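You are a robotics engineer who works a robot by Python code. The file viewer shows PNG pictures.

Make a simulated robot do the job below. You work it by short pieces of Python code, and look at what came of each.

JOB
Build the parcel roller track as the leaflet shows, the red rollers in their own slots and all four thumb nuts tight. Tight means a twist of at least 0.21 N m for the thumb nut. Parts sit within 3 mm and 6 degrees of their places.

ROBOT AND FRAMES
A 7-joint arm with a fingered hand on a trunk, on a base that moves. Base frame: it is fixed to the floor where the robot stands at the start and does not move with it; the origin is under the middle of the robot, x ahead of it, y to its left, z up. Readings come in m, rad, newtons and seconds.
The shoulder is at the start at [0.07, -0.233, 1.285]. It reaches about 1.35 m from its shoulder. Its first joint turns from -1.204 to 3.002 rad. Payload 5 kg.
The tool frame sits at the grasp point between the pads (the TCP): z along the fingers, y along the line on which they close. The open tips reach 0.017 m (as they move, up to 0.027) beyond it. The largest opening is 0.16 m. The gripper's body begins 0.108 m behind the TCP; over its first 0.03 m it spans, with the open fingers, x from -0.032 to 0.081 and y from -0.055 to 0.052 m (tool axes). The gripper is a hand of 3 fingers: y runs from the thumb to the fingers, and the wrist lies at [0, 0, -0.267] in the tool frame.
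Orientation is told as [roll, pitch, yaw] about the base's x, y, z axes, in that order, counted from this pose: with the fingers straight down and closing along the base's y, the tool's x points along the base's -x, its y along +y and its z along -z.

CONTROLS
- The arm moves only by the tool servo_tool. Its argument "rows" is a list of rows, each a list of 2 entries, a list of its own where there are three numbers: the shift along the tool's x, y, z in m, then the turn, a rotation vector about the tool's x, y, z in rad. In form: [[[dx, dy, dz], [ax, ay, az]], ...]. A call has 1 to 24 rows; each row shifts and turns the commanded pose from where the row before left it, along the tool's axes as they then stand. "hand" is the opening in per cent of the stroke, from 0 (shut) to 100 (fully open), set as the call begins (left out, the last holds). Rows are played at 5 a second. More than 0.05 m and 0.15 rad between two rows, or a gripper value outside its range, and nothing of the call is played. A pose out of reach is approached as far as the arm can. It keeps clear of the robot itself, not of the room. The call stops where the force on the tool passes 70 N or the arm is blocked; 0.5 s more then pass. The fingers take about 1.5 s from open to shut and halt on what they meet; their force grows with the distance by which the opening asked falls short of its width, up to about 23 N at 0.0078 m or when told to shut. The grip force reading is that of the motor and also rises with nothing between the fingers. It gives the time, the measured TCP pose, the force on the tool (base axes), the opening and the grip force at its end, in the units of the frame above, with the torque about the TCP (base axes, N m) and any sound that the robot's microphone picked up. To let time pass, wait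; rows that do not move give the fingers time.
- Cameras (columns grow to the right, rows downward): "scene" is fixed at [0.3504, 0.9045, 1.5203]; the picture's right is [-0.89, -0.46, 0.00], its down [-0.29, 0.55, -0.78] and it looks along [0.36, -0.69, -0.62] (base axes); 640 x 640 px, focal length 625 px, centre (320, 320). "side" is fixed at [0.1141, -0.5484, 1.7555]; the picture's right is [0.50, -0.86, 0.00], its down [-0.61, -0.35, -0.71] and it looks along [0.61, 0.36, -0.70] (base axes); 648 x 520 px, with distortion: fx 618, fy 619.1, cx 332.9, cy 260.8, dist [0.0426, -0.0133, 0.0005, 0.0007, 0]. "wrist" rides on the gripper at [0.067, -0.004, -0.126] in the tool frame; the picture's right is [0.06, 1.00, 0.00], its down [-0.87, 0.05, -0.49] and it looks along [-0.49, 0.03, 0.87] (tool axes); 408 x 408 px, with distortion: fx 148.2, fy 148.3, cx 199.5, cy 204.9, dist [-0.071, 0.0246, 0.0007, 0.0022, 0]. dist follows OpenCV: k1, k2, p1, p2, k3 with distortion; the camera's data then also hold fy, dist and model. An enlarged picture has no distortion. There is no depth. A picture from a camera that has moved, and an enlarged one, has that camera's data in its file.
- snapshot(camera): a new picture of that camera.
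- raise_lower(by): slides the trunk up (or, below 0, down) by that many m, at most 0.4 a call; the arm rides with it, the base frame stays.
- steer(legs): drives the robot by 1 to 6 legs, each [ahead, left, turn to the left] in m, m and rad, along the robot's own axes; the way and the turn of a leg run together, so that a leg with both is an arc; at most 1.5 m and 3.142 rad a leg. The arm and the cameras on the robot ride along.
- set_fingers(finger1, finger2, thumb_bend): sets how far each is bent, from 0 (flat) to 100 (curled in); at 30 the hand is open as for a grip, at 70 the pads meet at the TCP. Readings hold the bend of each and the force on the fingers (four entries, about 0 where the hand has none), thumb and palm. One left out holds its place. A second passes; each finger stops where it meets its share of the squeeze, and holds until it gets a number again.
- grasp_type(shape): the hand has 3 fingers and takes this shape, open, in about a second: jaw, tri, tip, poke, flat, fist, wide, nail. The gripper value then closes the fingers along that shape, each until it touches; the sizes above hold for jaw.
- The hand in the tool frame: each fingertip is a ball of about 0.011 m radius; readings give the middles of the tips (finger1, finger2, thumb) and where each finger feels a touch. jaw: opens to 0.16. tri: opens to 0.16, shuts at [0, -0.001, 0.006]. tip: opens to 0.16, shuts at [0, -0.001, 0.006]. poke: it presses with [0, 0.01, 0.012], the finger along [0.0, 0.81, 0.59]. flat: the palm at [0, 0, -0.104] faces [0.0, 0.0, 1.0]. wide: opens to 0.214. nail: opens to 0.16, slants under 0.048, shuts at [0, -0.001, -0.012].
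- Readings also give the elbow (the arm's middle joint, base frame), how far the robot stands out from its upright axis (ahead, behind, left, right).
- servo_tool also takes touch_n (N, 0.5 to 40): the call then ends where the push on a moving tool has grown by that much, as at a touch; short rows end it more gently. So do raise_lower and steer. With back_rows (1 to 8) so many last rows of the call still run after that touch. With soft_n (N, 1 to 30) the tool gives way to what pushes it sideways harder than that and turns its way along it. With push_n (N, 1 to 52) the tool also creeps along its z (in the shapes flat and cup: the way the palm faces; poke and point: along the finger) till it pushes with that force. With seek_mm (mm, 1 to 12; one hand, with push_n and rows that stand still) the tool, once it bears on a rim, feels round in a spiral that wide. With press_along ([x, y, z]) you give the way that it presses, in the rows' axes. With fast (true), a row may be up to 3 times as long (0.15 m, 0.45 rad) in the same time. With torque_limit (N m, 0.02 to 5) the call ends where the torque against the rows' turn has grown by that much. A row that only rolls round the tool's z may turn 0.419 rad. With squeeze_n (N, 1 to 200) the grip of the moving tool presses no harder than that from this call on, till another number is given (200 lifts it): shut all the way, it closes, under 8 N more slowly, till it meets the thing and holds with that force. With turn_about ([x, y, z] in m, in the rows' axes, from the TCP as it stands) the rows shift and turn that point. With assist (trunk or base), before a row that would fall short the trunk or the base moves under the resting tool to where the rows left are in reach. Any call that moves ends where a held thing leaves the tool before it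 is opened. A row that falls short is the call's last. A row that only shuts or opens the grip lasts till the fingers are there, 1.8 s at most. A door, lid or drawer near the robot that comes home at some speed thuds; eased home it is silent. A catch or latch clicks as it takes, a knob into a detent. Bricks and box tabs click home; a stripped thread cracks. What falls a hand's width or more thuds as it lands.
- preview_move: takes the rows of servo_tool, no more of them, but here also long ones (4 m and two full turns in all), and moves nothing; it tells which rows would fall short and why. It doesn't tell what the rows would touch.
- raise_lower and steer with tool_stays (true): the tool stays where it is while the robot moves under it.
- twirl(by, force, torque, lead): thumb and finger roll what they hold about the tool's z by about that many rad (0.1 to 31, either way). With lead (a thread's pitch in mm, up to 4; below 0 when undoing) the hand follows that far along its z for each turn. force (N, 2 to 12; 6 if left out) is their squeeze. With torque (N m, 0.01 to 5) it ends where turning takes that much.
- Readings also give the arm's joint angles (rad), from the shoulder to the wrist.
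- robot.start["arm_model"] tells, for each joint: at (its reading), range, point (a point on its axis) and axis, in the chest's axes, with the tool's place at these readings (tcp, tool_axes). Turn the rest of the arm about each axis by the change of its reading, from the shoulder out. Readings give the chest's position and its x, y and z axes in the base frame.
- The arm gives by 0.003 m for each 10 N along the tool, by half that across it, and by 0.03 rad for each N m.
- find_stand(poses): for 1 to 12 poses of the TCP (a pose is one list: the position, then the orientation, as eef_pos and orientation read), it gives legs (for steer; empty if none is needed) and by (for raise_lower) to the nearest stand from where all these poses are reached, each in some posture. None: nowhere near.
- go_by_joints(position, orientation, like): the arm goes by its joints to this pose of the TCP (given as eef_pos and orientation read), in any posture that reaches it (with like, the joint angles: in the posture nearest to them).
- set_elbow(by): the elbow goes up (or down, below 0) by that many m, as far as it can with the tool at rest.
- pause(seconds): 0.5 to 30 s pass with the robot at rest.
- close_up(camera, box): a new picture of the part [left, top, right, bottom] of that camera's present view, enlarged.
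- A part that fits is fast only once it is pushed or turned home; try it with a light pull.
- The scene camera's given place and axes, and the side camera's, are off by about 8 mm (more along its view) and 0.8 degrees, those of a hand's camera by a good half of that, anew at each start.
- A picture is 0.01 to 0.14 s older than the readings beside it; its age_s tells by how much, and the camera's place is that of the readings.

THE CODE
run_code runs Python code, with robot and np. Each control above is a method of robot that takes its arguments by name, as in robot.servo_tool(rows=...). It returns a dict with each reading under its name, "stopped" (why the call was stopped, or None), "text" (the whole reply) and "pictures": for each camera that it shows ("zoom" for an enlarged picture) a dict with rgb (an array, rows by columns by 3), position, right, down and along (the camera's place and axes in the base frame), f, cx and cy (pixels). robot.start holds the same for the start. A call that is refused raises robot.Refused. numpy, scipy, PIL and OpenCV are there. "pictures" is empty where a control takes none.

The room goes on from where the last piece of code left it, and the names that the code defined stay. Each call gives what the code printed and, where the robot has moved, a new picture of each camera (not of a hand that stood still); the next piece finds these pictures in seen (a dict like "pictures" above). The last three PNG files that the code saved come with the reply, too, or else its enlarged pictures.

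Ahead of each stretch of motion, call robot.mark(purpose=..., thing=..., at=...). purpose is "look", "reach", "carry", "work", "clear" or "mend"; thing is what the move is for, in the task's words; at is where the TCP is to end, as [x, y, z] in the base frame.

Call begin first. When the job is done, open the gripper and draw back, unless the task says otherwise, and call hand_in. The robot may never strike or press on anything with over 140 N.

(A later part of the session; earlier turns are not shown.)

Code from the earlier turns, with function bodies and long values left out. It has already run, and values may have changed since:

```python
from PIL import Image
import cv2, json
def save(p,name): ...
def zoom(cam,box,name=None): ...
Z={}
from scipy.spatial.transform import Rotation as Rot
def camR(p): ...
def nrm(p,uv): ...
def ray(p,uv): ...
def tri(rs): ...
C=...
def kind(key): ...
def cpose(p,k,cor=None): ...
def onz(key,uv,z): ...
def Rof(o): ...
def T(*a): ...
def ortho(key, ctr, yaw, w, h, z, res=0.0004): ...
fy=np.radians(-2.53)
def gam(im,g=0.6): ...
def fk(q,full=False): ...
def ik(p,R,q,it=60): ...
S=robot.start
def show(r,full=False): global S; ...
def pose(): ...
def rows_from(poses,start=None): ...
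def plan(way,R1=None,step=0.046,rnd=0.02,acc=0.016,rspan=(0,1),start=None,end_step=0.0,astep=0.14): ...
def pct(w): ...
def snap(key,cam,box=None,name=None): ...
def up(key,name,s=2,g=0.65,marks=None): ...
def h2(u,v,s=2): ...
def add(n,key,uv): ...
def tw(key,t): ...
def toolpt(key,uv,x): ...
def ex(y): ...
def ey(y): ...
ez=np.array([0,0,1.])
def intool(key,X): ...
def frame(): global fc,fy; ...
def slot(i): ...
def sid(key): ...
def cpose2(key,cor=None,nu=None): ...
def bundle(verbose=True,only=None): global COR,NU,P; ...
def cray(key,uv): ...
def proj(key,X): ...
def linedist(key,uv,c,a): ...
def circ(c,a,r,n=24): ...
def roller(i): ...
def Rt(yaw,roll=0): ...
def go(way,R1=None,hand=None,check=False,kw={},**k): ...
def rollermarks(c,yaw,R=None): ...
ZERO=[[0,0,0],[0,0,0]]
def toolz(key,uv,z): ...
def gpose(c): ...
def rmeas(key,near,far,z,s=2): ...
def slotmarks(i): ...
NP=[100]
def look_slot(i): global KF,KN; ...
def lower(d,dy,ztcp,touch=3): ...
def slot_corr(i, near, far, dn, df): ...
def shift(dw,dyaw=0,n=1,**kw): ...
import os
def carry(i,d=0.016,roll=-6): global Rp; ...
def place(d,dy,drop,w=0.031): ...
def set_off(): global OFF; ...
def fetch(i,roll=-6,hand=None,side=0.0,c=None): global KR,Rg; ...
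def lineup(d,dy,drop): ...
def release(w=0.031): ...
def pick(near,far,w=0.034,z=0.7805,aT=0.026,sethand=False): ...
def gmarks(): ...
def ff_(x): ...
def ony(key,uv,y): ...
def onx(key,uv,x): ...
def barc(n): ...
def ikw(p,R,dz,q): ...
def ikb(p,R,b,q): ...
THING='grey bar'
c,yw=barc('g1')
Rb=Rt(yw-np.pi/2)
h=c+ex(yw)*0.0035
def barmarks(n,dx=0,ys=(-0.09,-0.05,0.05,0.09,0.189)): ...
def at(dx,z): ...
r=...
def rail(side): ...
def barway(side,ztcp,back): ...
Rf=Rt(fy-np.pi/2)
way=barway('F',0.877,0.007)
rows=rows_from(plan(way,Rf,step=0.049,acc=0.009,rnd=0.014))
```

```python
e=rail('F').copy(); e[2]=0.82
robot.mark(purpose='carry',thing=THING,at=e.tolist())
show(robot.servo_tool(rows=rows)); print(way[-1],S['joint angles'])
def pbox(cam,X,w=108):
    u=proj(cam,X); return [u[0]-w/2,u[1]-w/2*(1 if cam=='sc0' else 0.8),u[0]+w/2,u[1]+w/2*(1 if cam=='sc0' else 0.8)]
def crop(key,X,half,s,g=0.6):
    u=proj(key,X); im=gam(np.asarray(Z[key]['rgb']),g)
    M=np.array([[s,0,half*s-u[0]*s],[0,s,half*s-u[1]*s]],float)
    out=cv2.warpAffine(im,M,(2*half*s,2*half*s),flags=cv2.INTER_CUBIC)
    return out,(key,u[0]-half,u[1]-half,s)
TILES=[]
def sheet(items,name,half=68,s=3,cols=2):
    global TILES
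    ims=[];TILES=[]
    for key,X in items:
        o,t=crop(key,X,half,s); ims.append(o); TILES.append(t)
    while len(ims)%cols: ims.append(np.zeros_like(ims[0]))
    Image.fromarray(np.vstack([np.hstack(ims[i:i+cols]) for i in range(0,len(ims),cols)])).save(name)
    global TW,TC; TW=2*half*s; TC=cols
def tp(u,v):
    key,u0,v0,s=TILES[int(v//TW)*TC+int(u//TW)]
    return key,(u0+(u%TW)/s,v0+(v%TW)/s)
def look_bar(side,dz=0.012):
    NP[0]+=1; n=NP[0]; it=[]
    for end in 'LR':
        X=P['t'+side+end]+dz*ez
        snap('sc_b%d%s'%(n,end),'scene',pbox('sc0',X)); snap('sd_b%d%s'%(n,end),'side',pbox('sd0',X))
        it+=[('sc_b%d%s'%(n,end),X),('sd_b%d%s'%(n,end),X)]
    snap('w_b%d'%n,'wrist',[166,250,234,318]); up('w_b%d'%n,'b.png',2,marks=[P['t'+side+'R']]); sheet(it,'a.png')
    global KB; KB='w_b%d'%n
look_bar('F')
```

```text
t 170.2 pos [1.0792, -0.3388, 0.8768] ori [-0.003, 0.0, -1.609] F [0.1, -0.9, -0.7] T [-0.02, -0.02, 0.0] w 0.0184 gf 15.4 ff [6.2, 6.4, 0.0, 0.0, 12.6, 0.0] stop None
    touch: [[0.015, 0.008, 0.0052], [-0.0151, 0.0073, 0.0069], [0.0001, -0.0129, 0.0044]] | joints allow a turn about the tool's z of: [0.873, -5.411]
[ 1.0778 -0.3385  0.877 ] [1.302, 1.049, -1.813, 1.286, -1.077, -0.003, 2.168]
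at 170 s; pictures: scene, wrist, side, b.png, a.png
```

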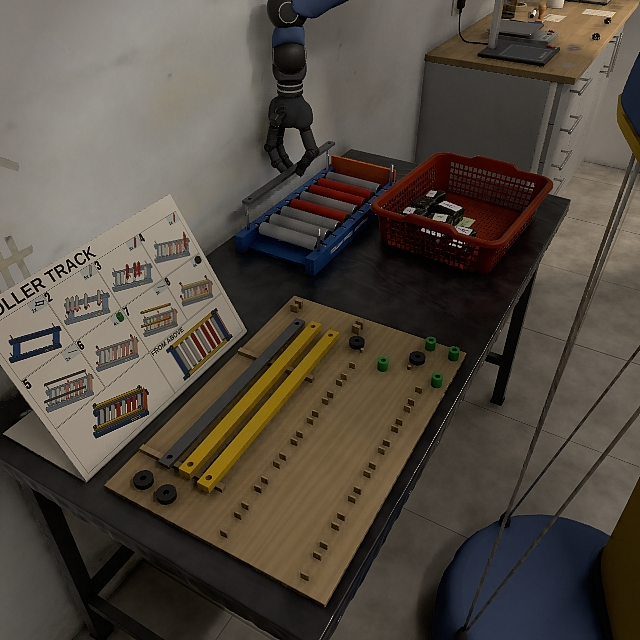

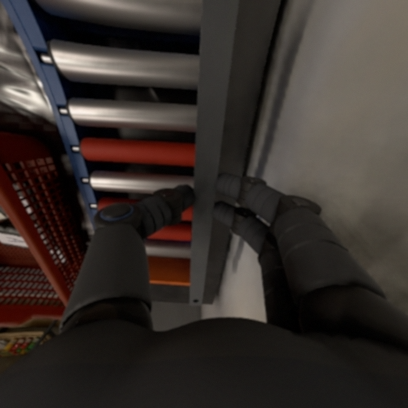

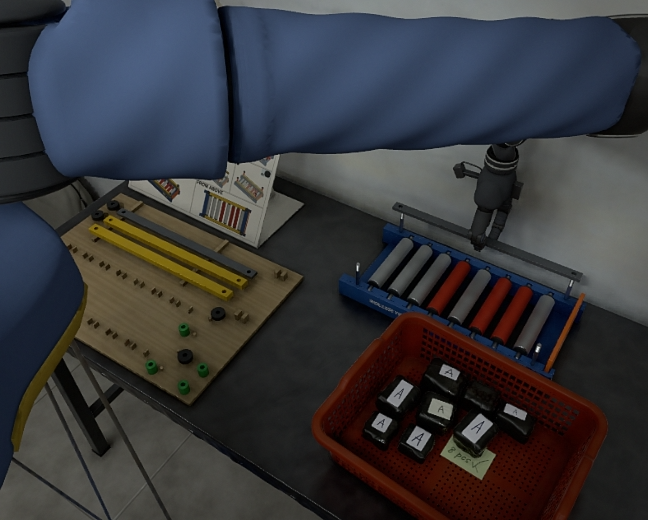

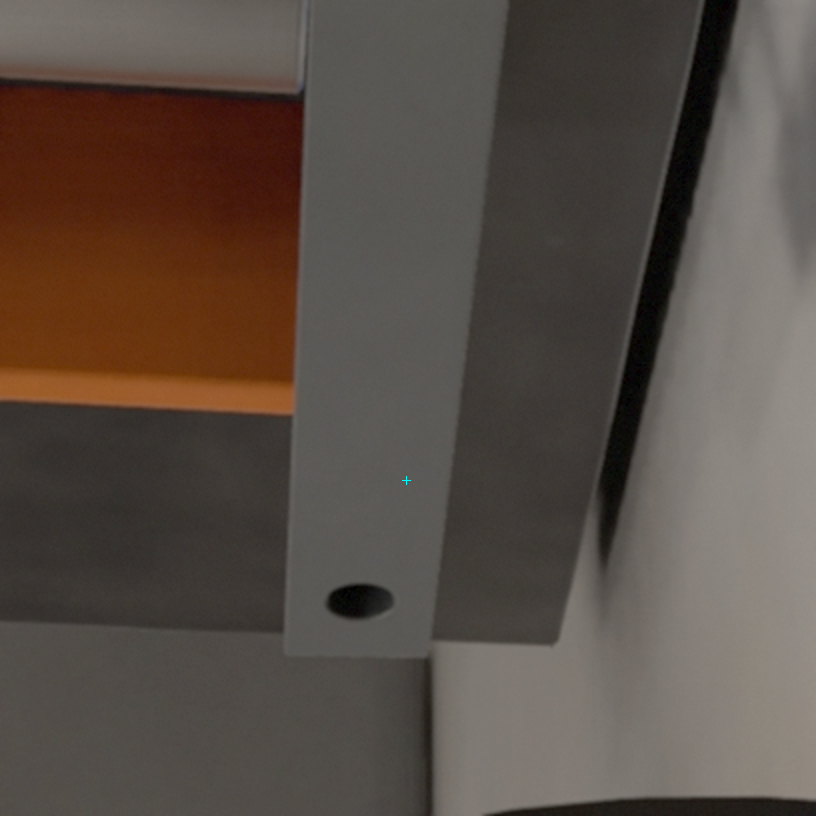

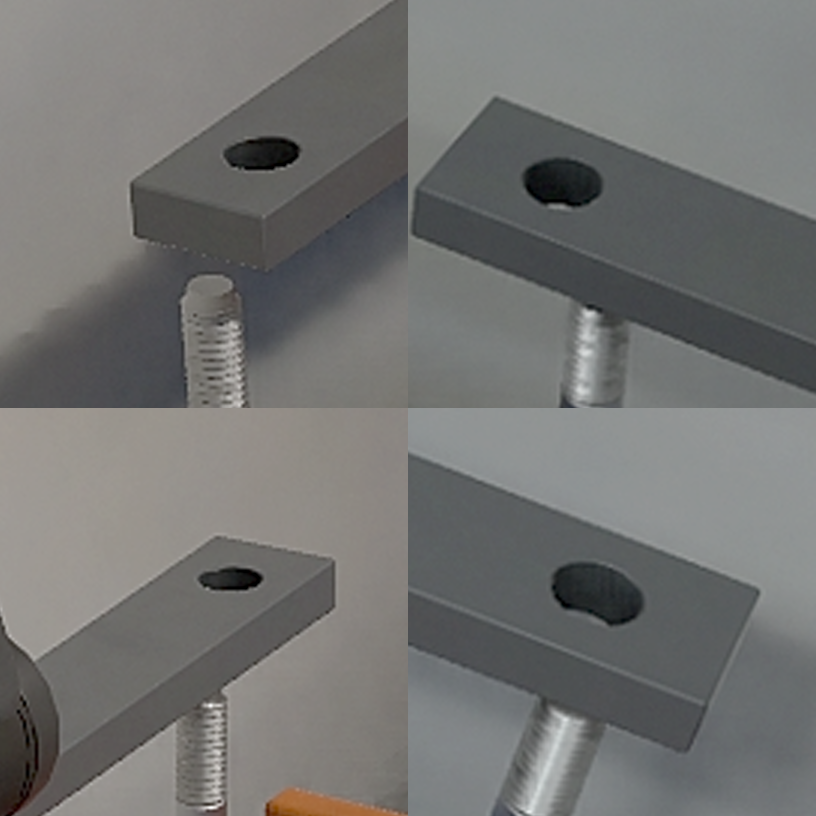

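```python
STUD={n:T(*[o for o in C['t'+n] if o[0][:2] in('sc','sd')]) for n in('FL','FR','NL','NR')}; print(STUD)
STUD={n:v[0] for n,v in STUD.items()}
def bar_err(side,picks,th=0.008):
    HL,eL=T(tp(*picks[0]),tp(*picks[1])); HR,eR=T(tp(*picks[2]),tp(*picks[3]))
    dL=STUD[side+'L']-HL; dR=STUD[side+'R']-HR
    loc=lambda d:np.round(np.array([d@ex(fy),d@ey(fy),d[2]+th])*1000,2)
    print('stud - hole(bottom) L',loc(dL),eL,'R',loc(dR),eR,'spacing',np.linalg.norm(HL-HR),np.linalg.norm(STUD[side+'L']-STUD[side+'R']))
    d=(dL+dR)/2+th*ez; L=0.379
    rv=-ez*((dL-dR)@ex(fy))/L+ex(fy)*((dL-dR)[2])/L
    print('d',d*1000,'rv',rv); return d,rv
d,rv=bar_err('F',[(262,153),(563,183),(230,578),(597,594)])
for k,uv in [('end L',[((131,185),(496,97)),((265,218),(416,193))])]: print([T(tp(*a),tp(*b)) for a,b in uv])
print('wall gap',ff_(onz(KB,h2(604,563),0.7505)), ff_(onz(KB,h2(557,641),0.7505)))
```

```text
{'FL': (array([ 1.0928, -0.1491,  0.856 ]), array([0.3, 0.3])), 'FR': (array([ 1.077 , -0.5285,  0.8555]), array([0., 0.])), 'NL': (array([ 0.9014, -0.141 ,  0.8561]), array([0.2, 0.2])), 'NR': (array([ 0.8856, -0.5204,  0.8557]), array([0., 0.]))}
stud - hole(bottom) L [ 11.11  -1.52 -14.58] [0.1 0.1] R [  5.67  -1.7  -11.24] [0.2 0.2] spacing 0.37952851270025556 0.37964962334948854
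d [  8.3151  -1.9587 -12.9103] rv [-0.0088  0.0004 -0.0144]
[(array([ 1.0924, -0.1328,  0.8782]), array([0.1, 0.1])), (array([ 1.0716, -0.1324,  0.8784]), array([0.3, 0.3]))]
wall gap [ 163.4 -402.7  750.5] [ 155.4 -442.3  750.5]
at 170 s; pictures: none, as the robot has not moved
```

```python
def bar_move(d,rv,gap,touch=3,step=0.005):
    p,R=pose(); R2=Rot.from_rotvec(rv).as_matrix()@R; e=p+d+gap*ez; m=e.copy(); m[2]=p[2]-0.4*(p[2]-e[2])
    return go([m,e],R2,step=step,acc=0.0025,rnd=0.001,rspan=(0,0.7),kw=dict(touch_n=touch))
bar_move(d,rv,0.0035); look_bar('F',0.006); os.remove('b.png')
```

```text
t 171.9 pos [1.0881, -0.3408, 0.8661] ori [-0.005, -0.002, -1.623] F [0.6, -0.6, -2.2] T [0.0, -0.02, 0.02] w 0.0184 gf 14.6 ff [6.2, 6.5, 0.1, 0.0, 12.5, 0.0] stop None
    touch: [[0.0145, 0.0077, 0.0044], [-0.0149, 0.0084, 0.0064], [-0.0006, -0.0122, 0.004]] | joints allow a turn about the tool's z of: [0.873, -5.411]
at 172 s; pictures: scene, wrist, side, a.png
```

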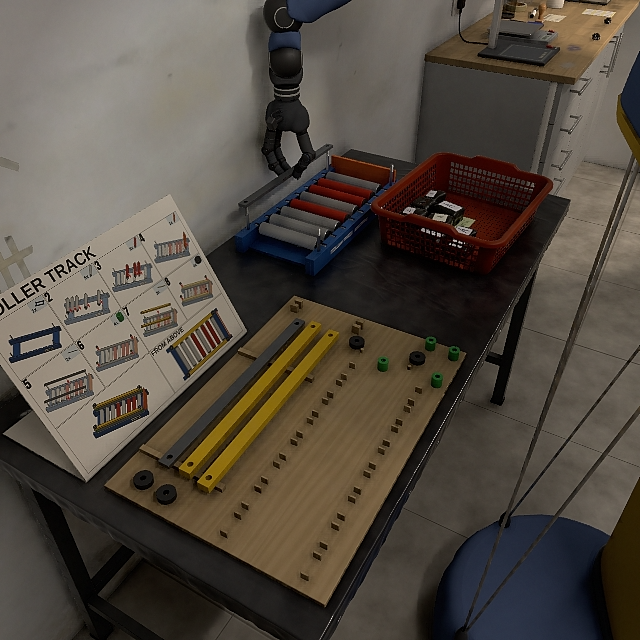

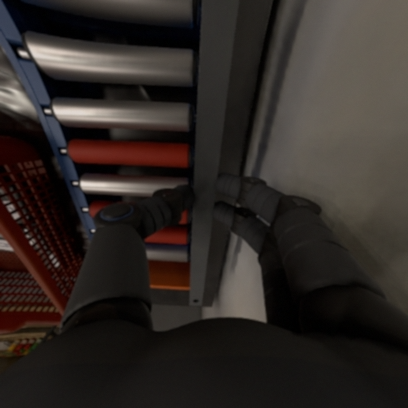

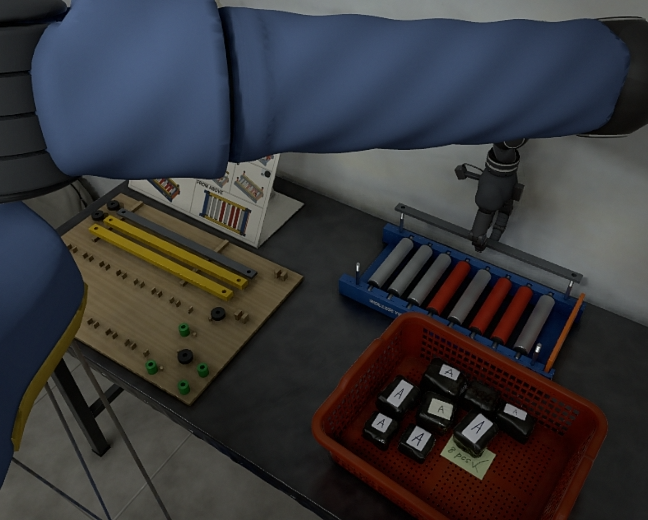

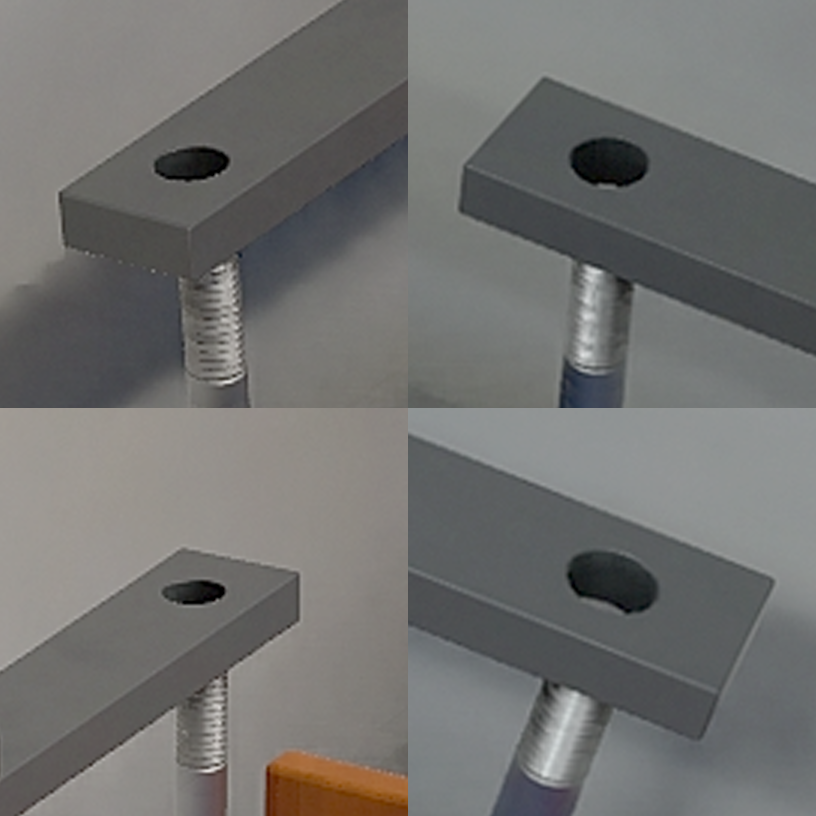

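```python
d,rv=bar_err('F',[(191.5,163),(609,161),(194,592),(612,582)])
```

```text
stud - hole(bottom) L [-0.56 -1.09 -3.98] [0.1 0.1] R [-0.89 -1.16 -1.54] [0.1 0.1] spacing 0.37959777821219465 0.37964962334948854
d [-0.7752 -1.0925 -2.7623] rv [-0.0064  0.0003 -0.0009]
at 172 s; pictures: none, as the robot has not moved
```

```python
def bar_enter(d,rv,depth=0.007):
    p,R=pose(); R2=Rot.from_rotvec(rv).as_matrix()@R; e=p+d-depth*ez; m=p+d; m[2]=p[2]-0.0005
    return go([m,e],R2,step=0.003,acc=0.0015,rnd=0.0003,rspan=(0,0.3),kw=dict(touch_n=3))
bar_enter(d,rv*0.7); look_bar('F',0.0); os.remove('b.png')
```

```text
t 173.2 pos [1.0878, -0.3425, 0.8581] ori [-0.001, -0.011, -1.623] F [-1.3, 1.4, -0.9] T [-0.01, 0.01, 0.0] w 0.0184 gf 14.7 ff [5.6, 6.2, 0.1, 0.0, 13.7, 0.0] stop None
    touch: [[0.0155, 0.0077, 0.0052], [-0.0153, 0.0074, 0.0056], [-0.0001, -0.0129, 0.0032]] | joints allow a turn about the tool's z of: [0.873, -5.411]
at 173 s; pictures: scene, wrist, side, a.png
```

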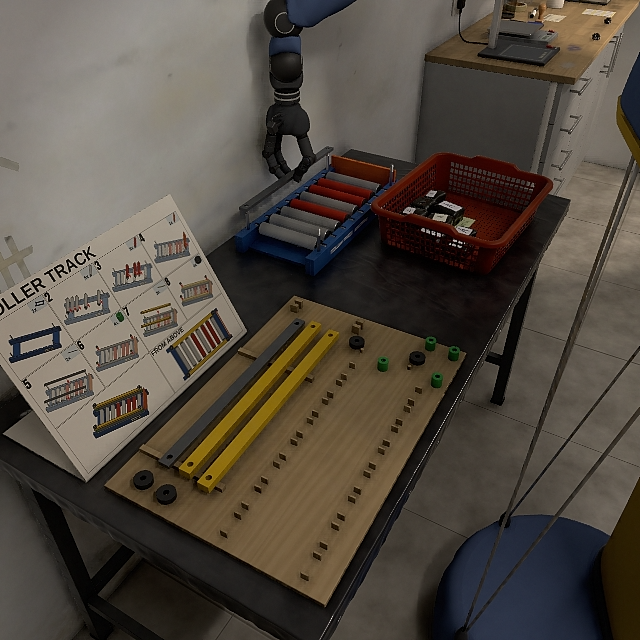

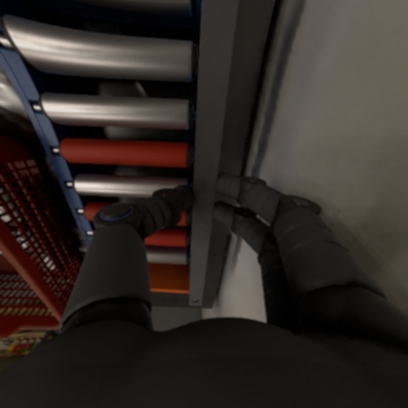

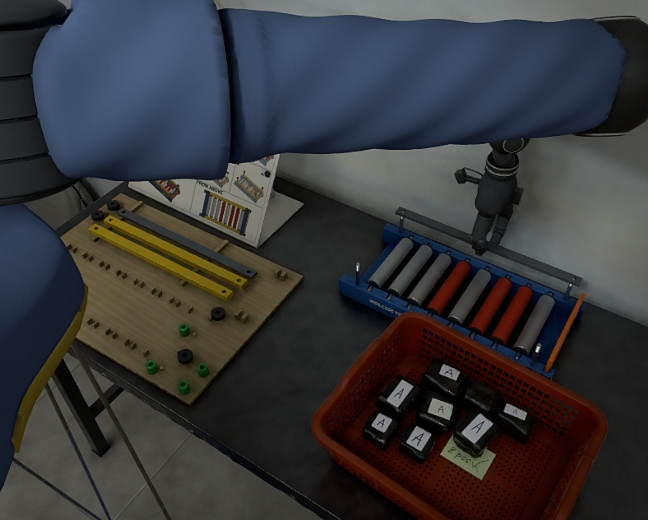

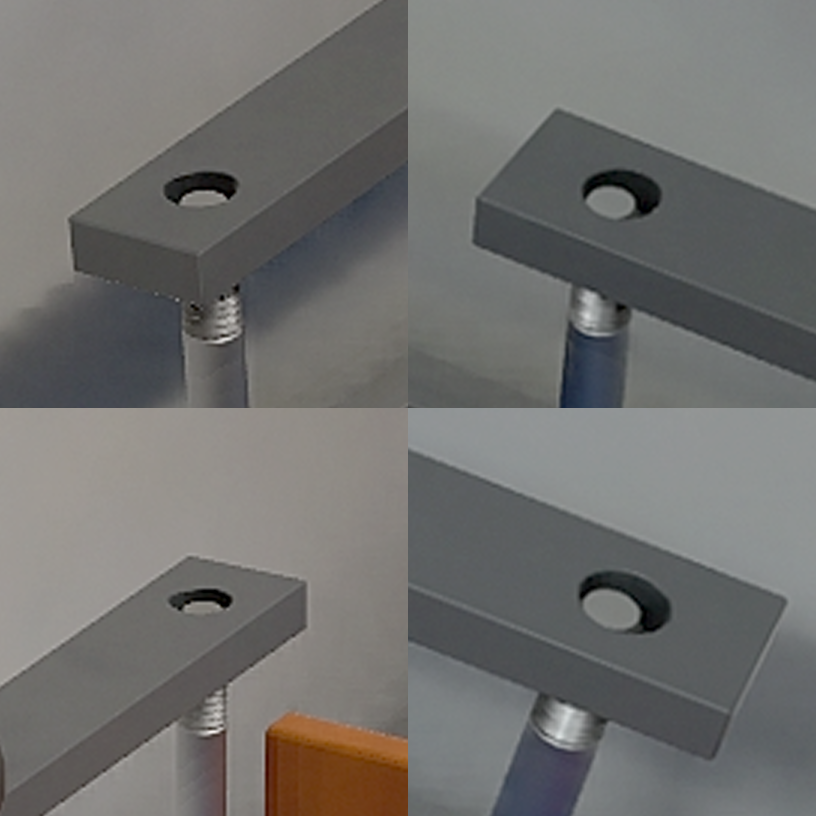

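```python
p,R=pose(); q=p+np.array([-0.0004,0.0009,0])
r=go([q-0.004*ez,[q[0],q[1],0.8145]],R,step=0.005,acc=0.003,rnd=0.001,kw=dict(touch_n=4))
if S['eef_pos'][2]<0.83:
    robot.mark(purpose='clear',thing=THING,at=[q[0]-0.005,q[1],0.87])
    show(robot.servo_tool(rows=[ZERO],hand=pct(0.0245)))
look_bar('F',-0.05); os.remove('b.png')
```

```text
t 175.5 pos [1.0872, -0.3417, 0.8264] ori [0.0, -0.012, -1.622] F [-2.0, -2.1, -1.1] T [-0.03, -0.01, 0.05] w 0.0182 gf 15.3 ff [5.6, 7.0, 0.0, 0.0, 13.8, 0.0] stop stopped in row 9: the force on the tool changed by as much as was asked; the commanded pose now lies on the row's line, as far along as the tool got
    touch: [[0.015, 0.008, 0.005], [-0.0146, 0.0085, 0.0066], [-0.0004, -0.0135, 0.0053]] | joints allow a turn about the tool's z of: [0.873, -5.411] | stopped in row 9: the force on the tool changed by as much as was asked; the commanded pose now lies on the row's line, as far along as the tool got
t 176.5 pos [1.0886, -0.3393, 0.8266] ori [0.0, -0.011, -1.623] F [0.3, 0.0, 0.2] T [0.0, -0.01, -0.02] w 0.0227 gf 0.2 ff [0.0, 0.0, 0.0, 0.0, 0.1, 0.0] stop None
    mean force: [-0.89, -1.2, -0.73] | joints allow a turn about the tool's z of: [0.873, -5.411]
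at 176 s; pictures: scene, wrist, side, a.png
```

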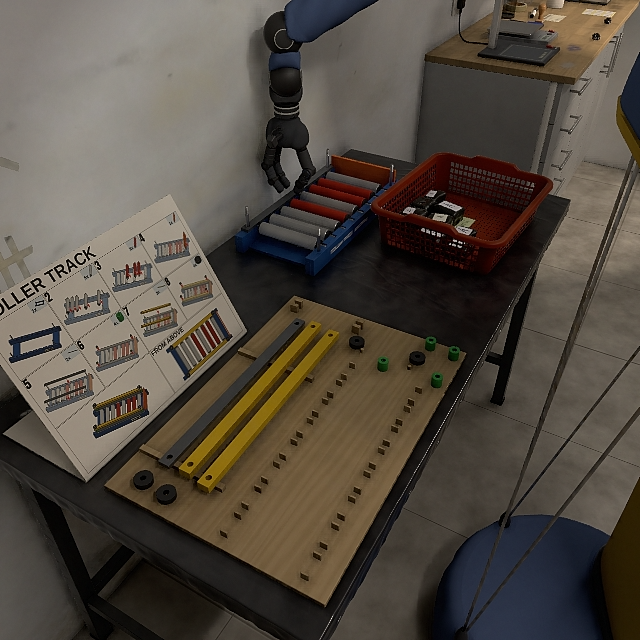

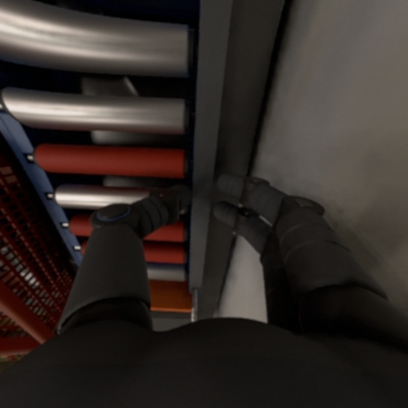

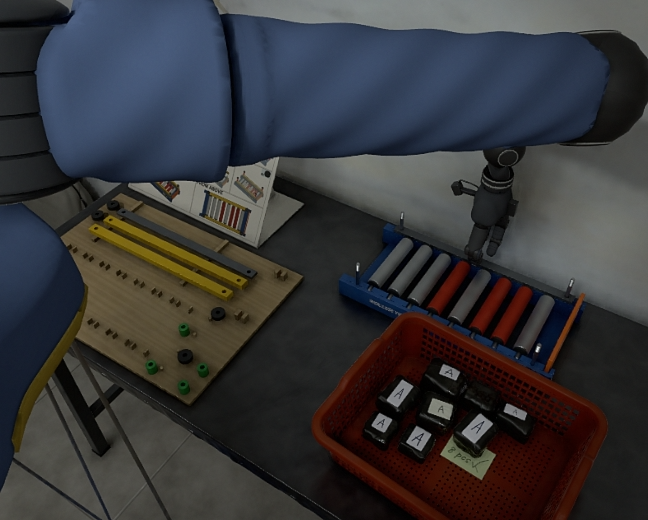

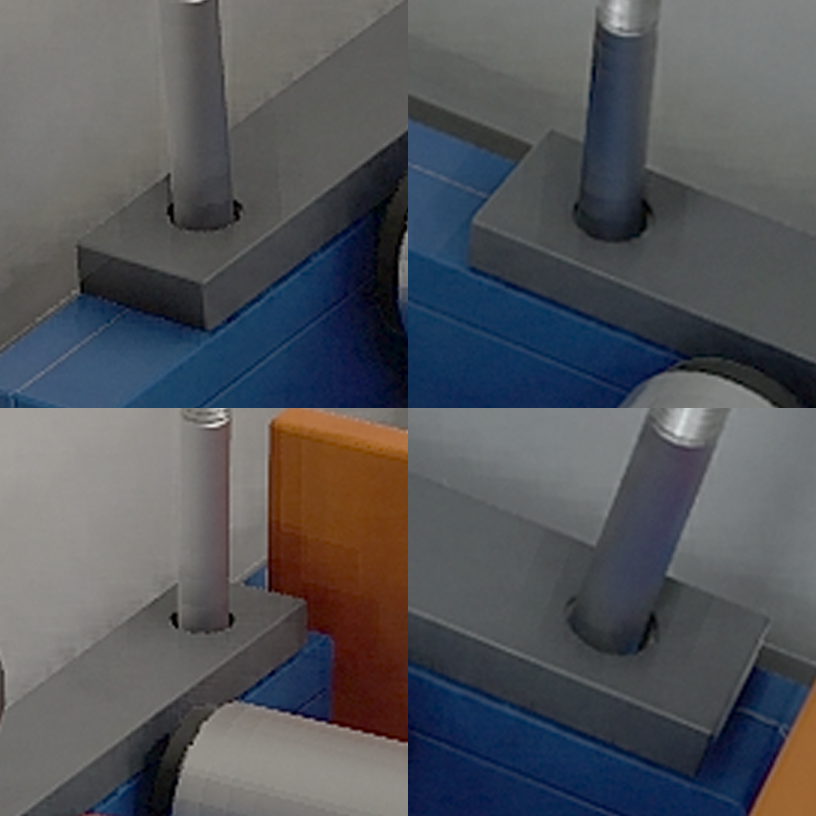

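```python
print('seated',T(tp(205,213),tp(613,214)),T(tp(203,620),tp(612,626)))
c,yw=barc('g2'); Rb=Rt(yw-np.pi/2); h=c+ex(yw)*0.006; h[2]=0.804
robot.mark(purpose='reach',thing=THING,at=[c[0]+0.018,c[1],0.78])
p=pose()[0]
go([[p[0]-0.004,p[1],0.865],[0.98,-0.18,0.89],[0.865,0.1,0.865],[h[0],h[1]-0.04,0.828],[h[0],h[1],0.82],h],Rb,step=0.065,acc=0.012,rspan=(0.1,0.8),rnd=0.01,check=True); print(h,S['joint angles'],S['fingertips'])
snap('wb4','wrist',[95,60,335,320]); up('wb4','a.png',2,marks=barmarks('g2')+barmarks('y1'))
```

```text
seated (array([ 1.0929, -0.1495,  0.8043]), array([0.1, 0.1])) (array([ 1.0771, -0.529 ,  0.8039]), array([0.3, 0.3]))
t 180.1 pos [0.8398, 0.2791, 0.8029] ori [-0.002, 0.0, -1.599] F [0.1, 0.1, 0.7] T [-0.01, 0.01, -0.03] w 0.0256 gf 0.0 ff [0.1, 0.1, 0.0, 0.0, 0.0, 0.0] stop None
    joints allow a turn about the tool's z of: [0.0, -6.283]
[0.8395 0.2794 0.804 ] [1.093, 0.319, -1.635, 1.457, -1.295, -0.429, 2.998] [[0.0148, 0.0223, 0.0066], [-0.0153, 0.0227, 0.0062], [-0.0005, -0.0242, 0.0051]]
at 180 s; pictures: scene, wrist, side, a.png
```

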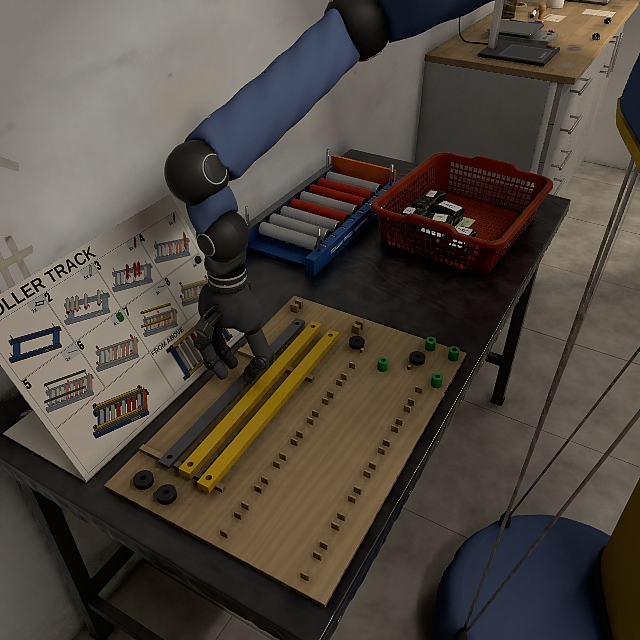

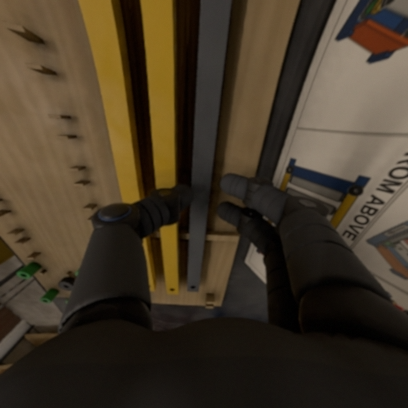

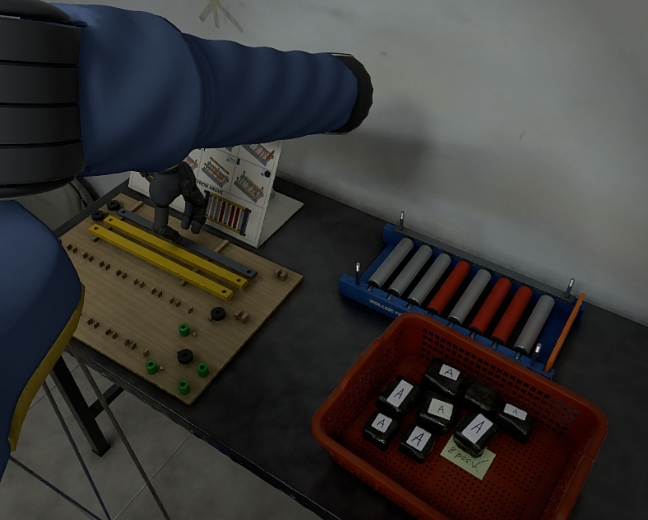

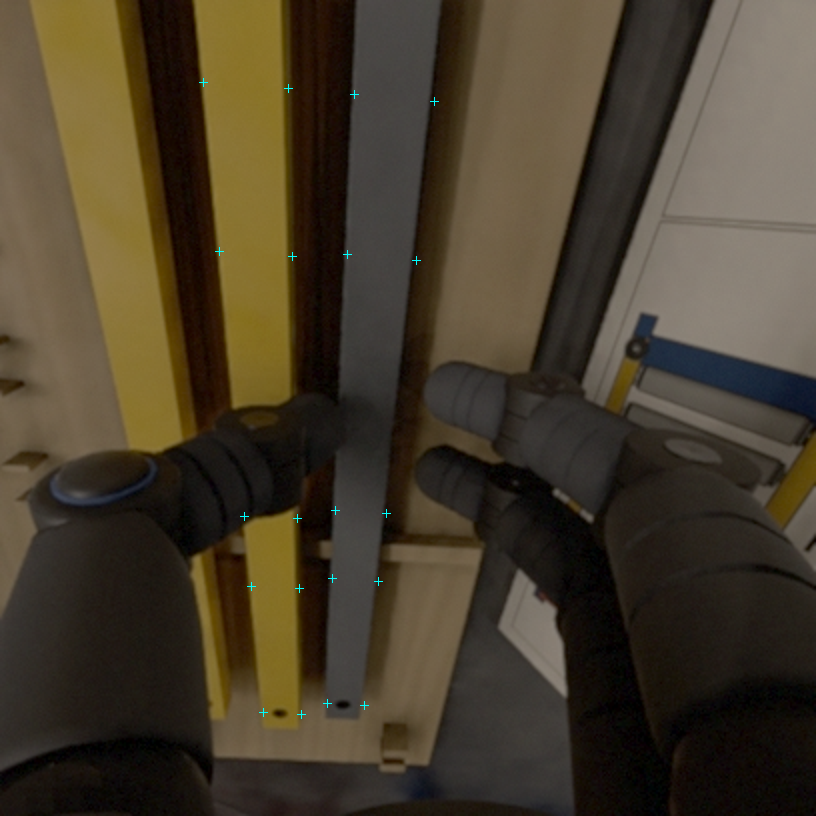

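```python
Y=c[1]
robot.mark(purpose='work',thing=THING,at=[0.857,Y,0.79])
go([[0.8397,Y,0.7915],[0.857,Y-0.0005,0.7905]],Rb,step=0.004,acc=0.002,rnd=0.0008,kw=dict(touch_n=9))
snap('wb5','wrist',[95,60,335,320]); up('wb5','a.png',2,marks=barmarks('g2',0.018)+barmarks('y1'))
```

```text
t 182.3 pos [0.8571, 0.2772, 0.7938] ori [0.001, 0.003, -1.599] F [-0.7, 0.6, 2.1] T [-0.05, 0.07, -0.04] w 0.0254 gf 0.2 ff [0.0, 0.1, 0.1, 0.0, 2.2, 0.0] stop None
    touch: [-, -, [0.0027, -0.0257, 0.0175]] | joints allow a turn about the tool's z of: [0.175, -6.283]
at 182 s; pictures: scene, wrist, side, a.png
```

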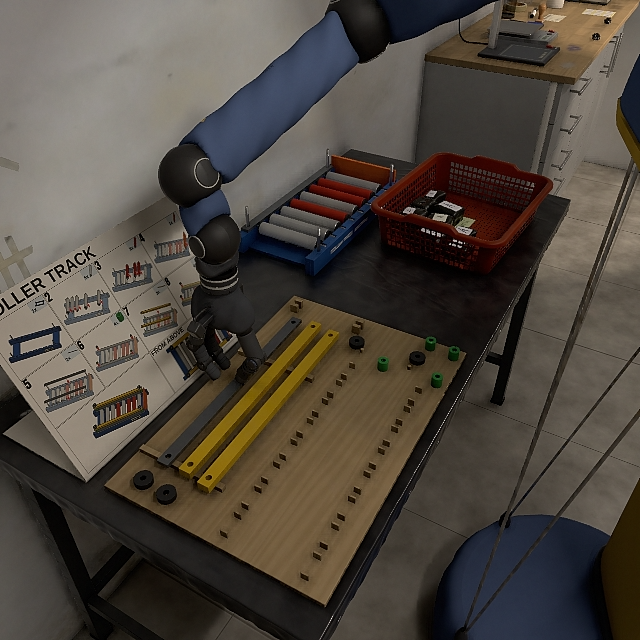

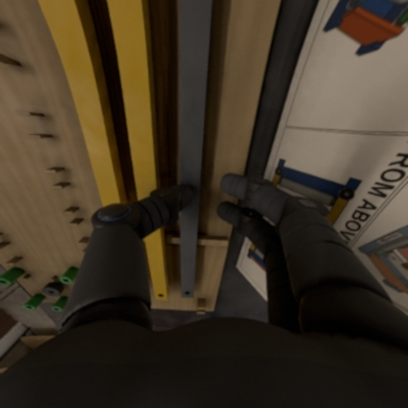

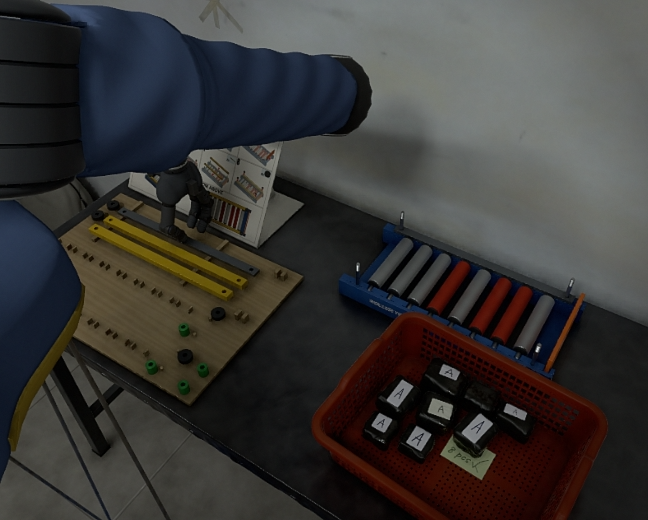

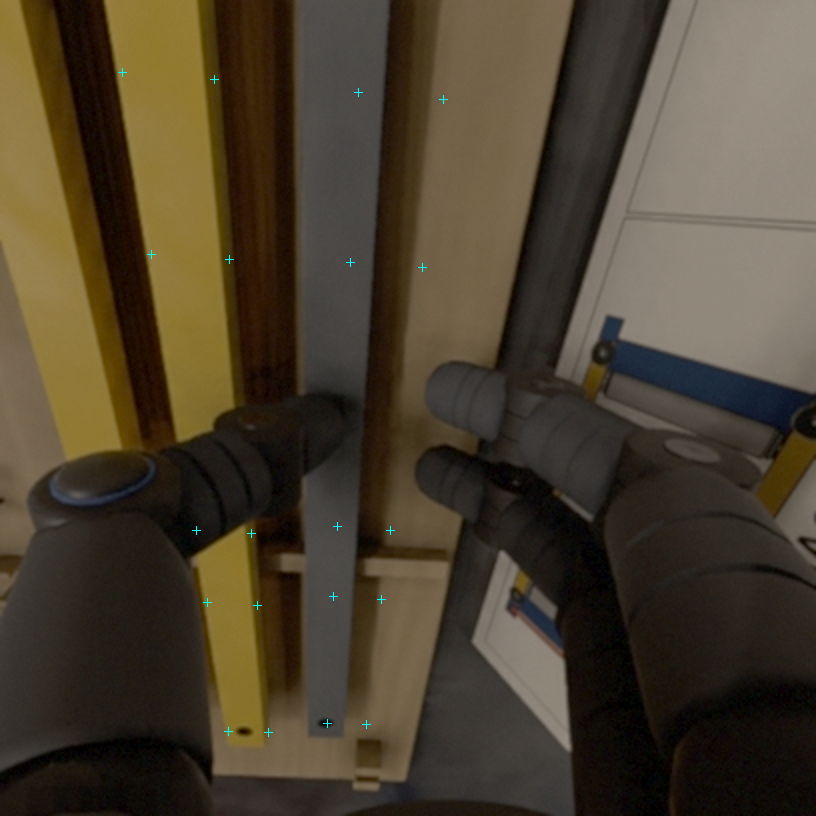

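```python
p,R=pose()
D=lambda dx,dz: p+ex(yw)*dx+ez*dz+np.array([0,0.001,0])
go([D(-0.003,0.003),D(-0.0158,0.002),D(-0.0158,-0.0062),D(-0.004,-0.0075),D(-0.0048,-0.0147)],Rb,step=0.004,acc=0.002,rnd=0.0008,kw=dict(touch_n=9)); print(S['fingertips'])
snap('wb6','wrist',[95,60,335,320]); up('wb6','a.png',2,marks=barmarks('g2',0.018)+barmarks('y1'))
snap('sd_g2','side',[130,190,238,277]); up('sd_g2','b.png',1,0.5)
```

```text
t 185.2 pos [0.8519, 0.28, 0.7786] ori [-0.003, 0.001, -1.607] F [-1.0, 0.1, 1.5] T [0.02, 0.05, -0.01] w 0.0245 gf 0.0 ff [0.1, 0.3, 0.0, 0.1, 2.0, 0.0] stop None
    touch: [-, [-0.0169, 0.0211, 0.0191], [-0.0006, -0.0253, 0.0156]] | joints allow a turn about the tool's z of: [0.175, -6.283]
[[0.0148, 0.0223, 0.0066], [-0.0153, 0.0227, 0.0062], [-0.0006, -0.0237, 0.0047]]
at 185 s; pictures: scene, wrist, side, a.png, b.png
```

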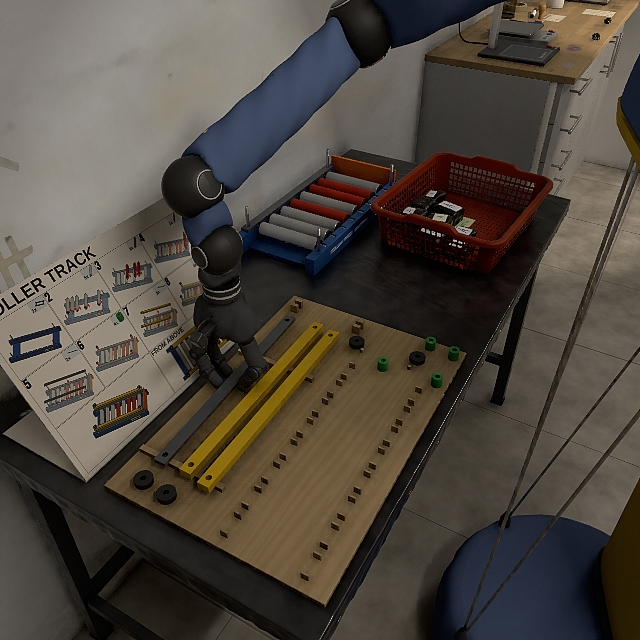

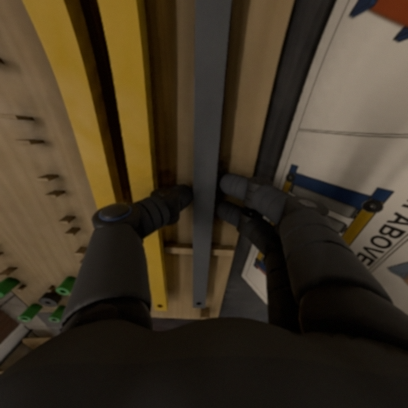

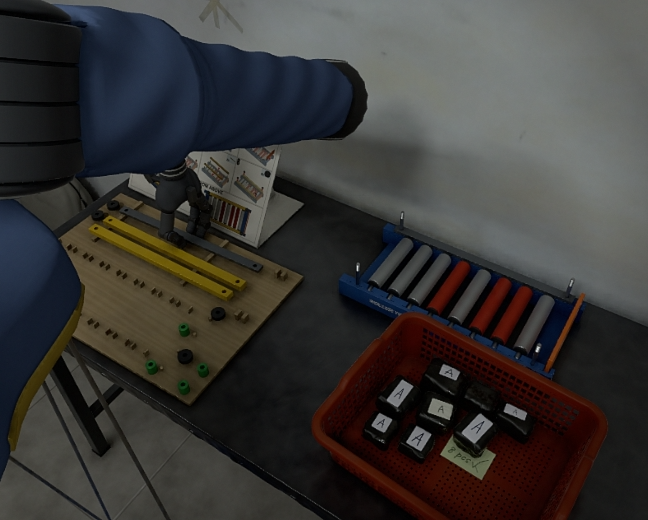

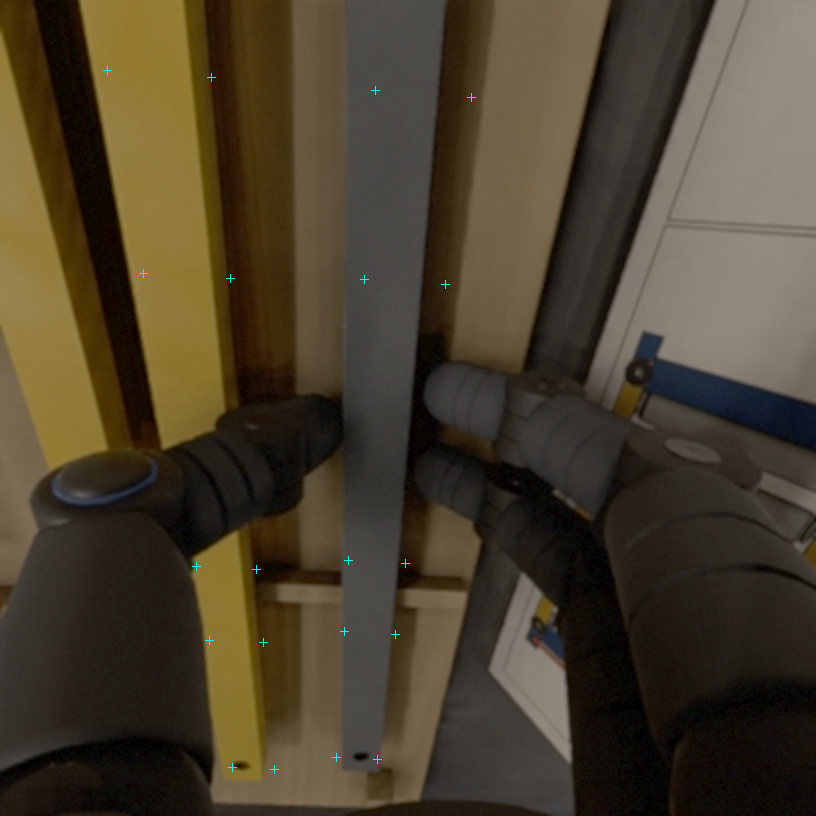

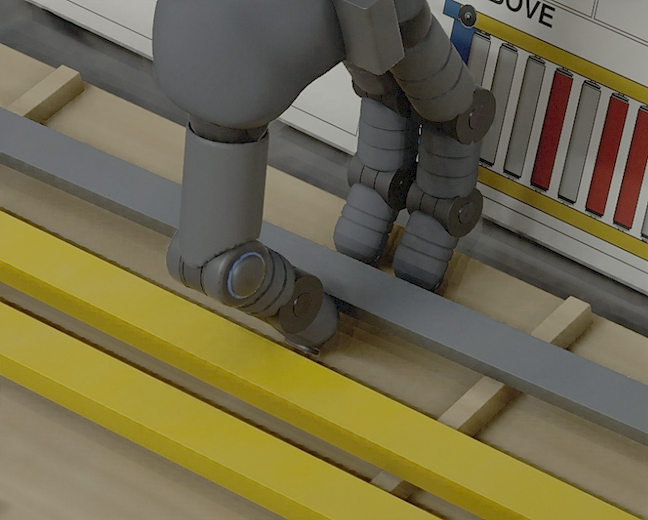

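```python
def grip_bar():
    r=show(robot.servo_tool(rows=[ZERO,ZERO],hand=0,squeeze_n=15)); print(S['fingertips'])
    if r['finger forces'][4]<10: r=show(robot.servo_tool(rows=[ZERO,ZERO]))
    return r['finger forces'][4]>9
def carry_bar(side,ztcp,back=0.0):
    t=S['fingertips']; oy=((t[0][1]+t[1][1])/2+t[2][1])/2+0.001
    way=barway(side,ztcp,back+oy); e=rail(side).copy(); e[2]=0.83
    robot.mark(purpose='carry',thing=THING,at=e.tolist())
    go(way,Rt(fy-np.pi/2-0.008),step=0.049,acc=0.009,rnd=0.014,check=True); print(way[-1],S['joint angles'])
robot.mark(purpose='reach',thing=THING,at=(pose()[0]+0.002*ez).tolist())
shift([0,0,0.0022])
if grip_bar(): carry_bar('N',0.874); look_bar('N'); os.remove('b.png')
```

```text
t 185.6 pos [0.8523, 0.2791, 0.7794] ori [-0.003, 0.001, -1.607] F [-0.2, 0.3, 0.3] T [0.0, 0.01, -0.01] w 0.0239 gf 0.1 ff [0.0, 0.1, 0.1, 0.1, 0.4, 0.0] stop None
    touch: [-, -, [-0.0001, -0.013, 0.005]] | joints allow a turn about the tool's z of: [0.175, -6.283]
t 186.8 pos [0.851, 0.2805, 0.7791] ori [-0.003, 0.001, -1.607] F [-0.2, -0.5, 0.1] T [-0.01, -0.01, 0.05] w 0.0176 gf 14.1 ff [4.9, 5.6, 0.0, 0.0, 10.4, 0.0] stop None
    mean force: [-0.18, 0.28, 0.17] | touch: [[0.0154, 0.0067, 0.0064], [-0.0145, 0.0081, 0.0053], [0.0006, -0.0149, 0.0047]] | joints allow a turn about the tool's z of: [0.175, -6.283]
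[[0.0148, 0.0154, 0.0058], [-0.0147, 0.0162, 0.0064], [-0.0002, -0.0224, 0.0054]]
t 191.0 pos [0.8995, -0.3318, 0.8758] ori [0.0, -0.002, -1.615] F [-0.3, 0.4, -1.2] T [0.04, 0.03, -0.04] w 0.0178 gf 15.1 ff [6.3, 6.7, 0.1, 0.0, 12.8, 0.0] stop None
    touch: [[0.0144, 0.007, 0.007], [-0.0153, 0.0082, 0.0066], [-0.0003, -0.0129, 0.0046]] | joints allow a turn about the tool's z of: [0.698, -5.411]
[ 0.8957 -0.3309  0.874 ] [1.133, 1.283, -1.686, 1.759, -1.061, -0.223, 2.347]
at 191 s; pictures: scene, wrist, side, a.png
```

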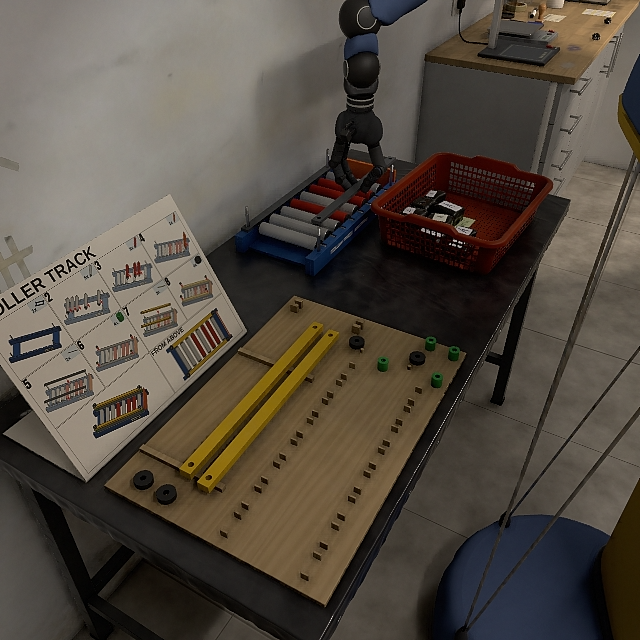

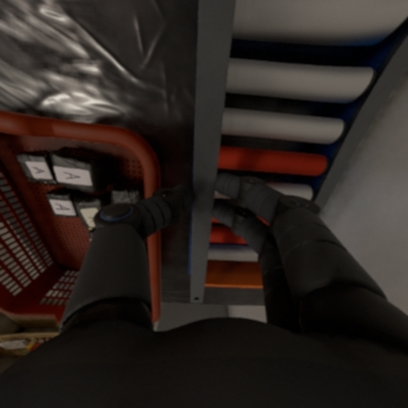

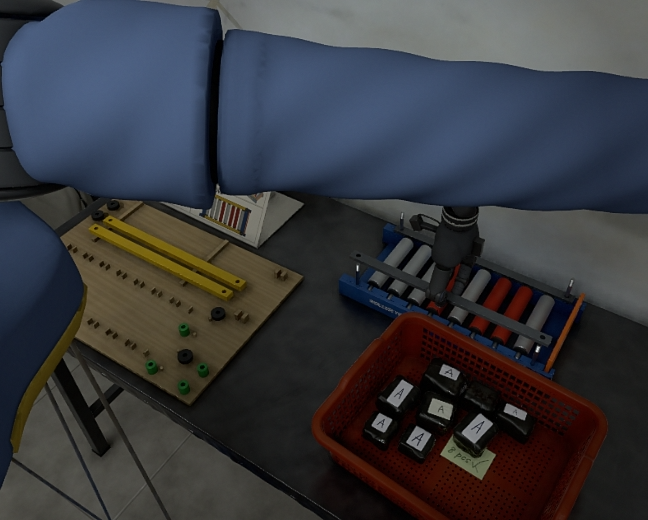

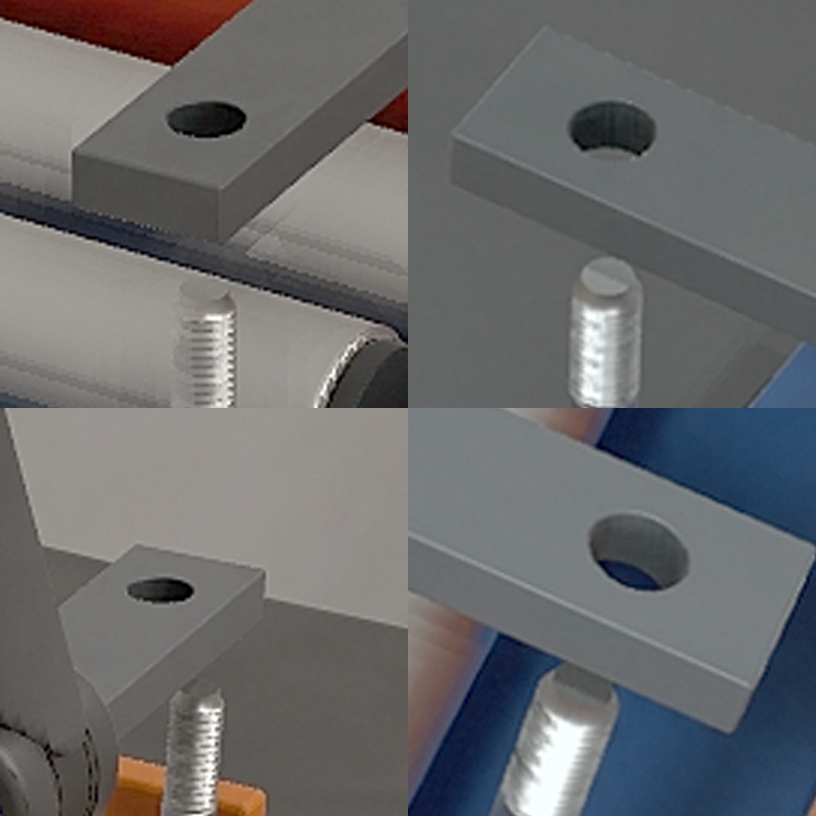

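```python
print('stud now',T(tp(207,296),tp(607,275)),STUD['NL'])
d,rv=bar_err('N',[(206.5,119),(612.5,129.5),(160,590),(639,550)])
bar_move(d,rv,0.0035); look_bar('N',0.006); os.remove('b.png')
```

```text
stud now (array([ 0.901 , -0.1408,  0.8559]), array([0.5, 0.5])) [ 0.9014 -0.141   0.8561]
stud - hole(bottom) L [  0.39   0.12 -15.71] [0.1 0.1] R [-7.06 -0.21 -6.  ] [0.1 0.1] spacing 0.3795731128845433 0.37968905465152264
d [ -3.331    0.0952 -10.8557] rv [-0.0256  0.0011 -0.0196]
t 192.1 pos [0.8935, -0.3318, 0.8675] ori [0.004, -0.027, -1.633] F [0.1, 0.0, -2.6] T [0.01, -0.01, -0.01] w 0.0178 gf 15.2 ff [6.3, 6.6, 0.0, 0.0, 12.9, 0.1] stop None
    touch: [[0.0154, 0.0078, 0.0056], [-0.0148, 0.0073, 0.0058], [0.0002, -0.0128, 0.0047]] | joints allow a turn about the tool's z of: [0.524, -5.411]
at 192 s; pictures: scene, wrist, side, a.png
```

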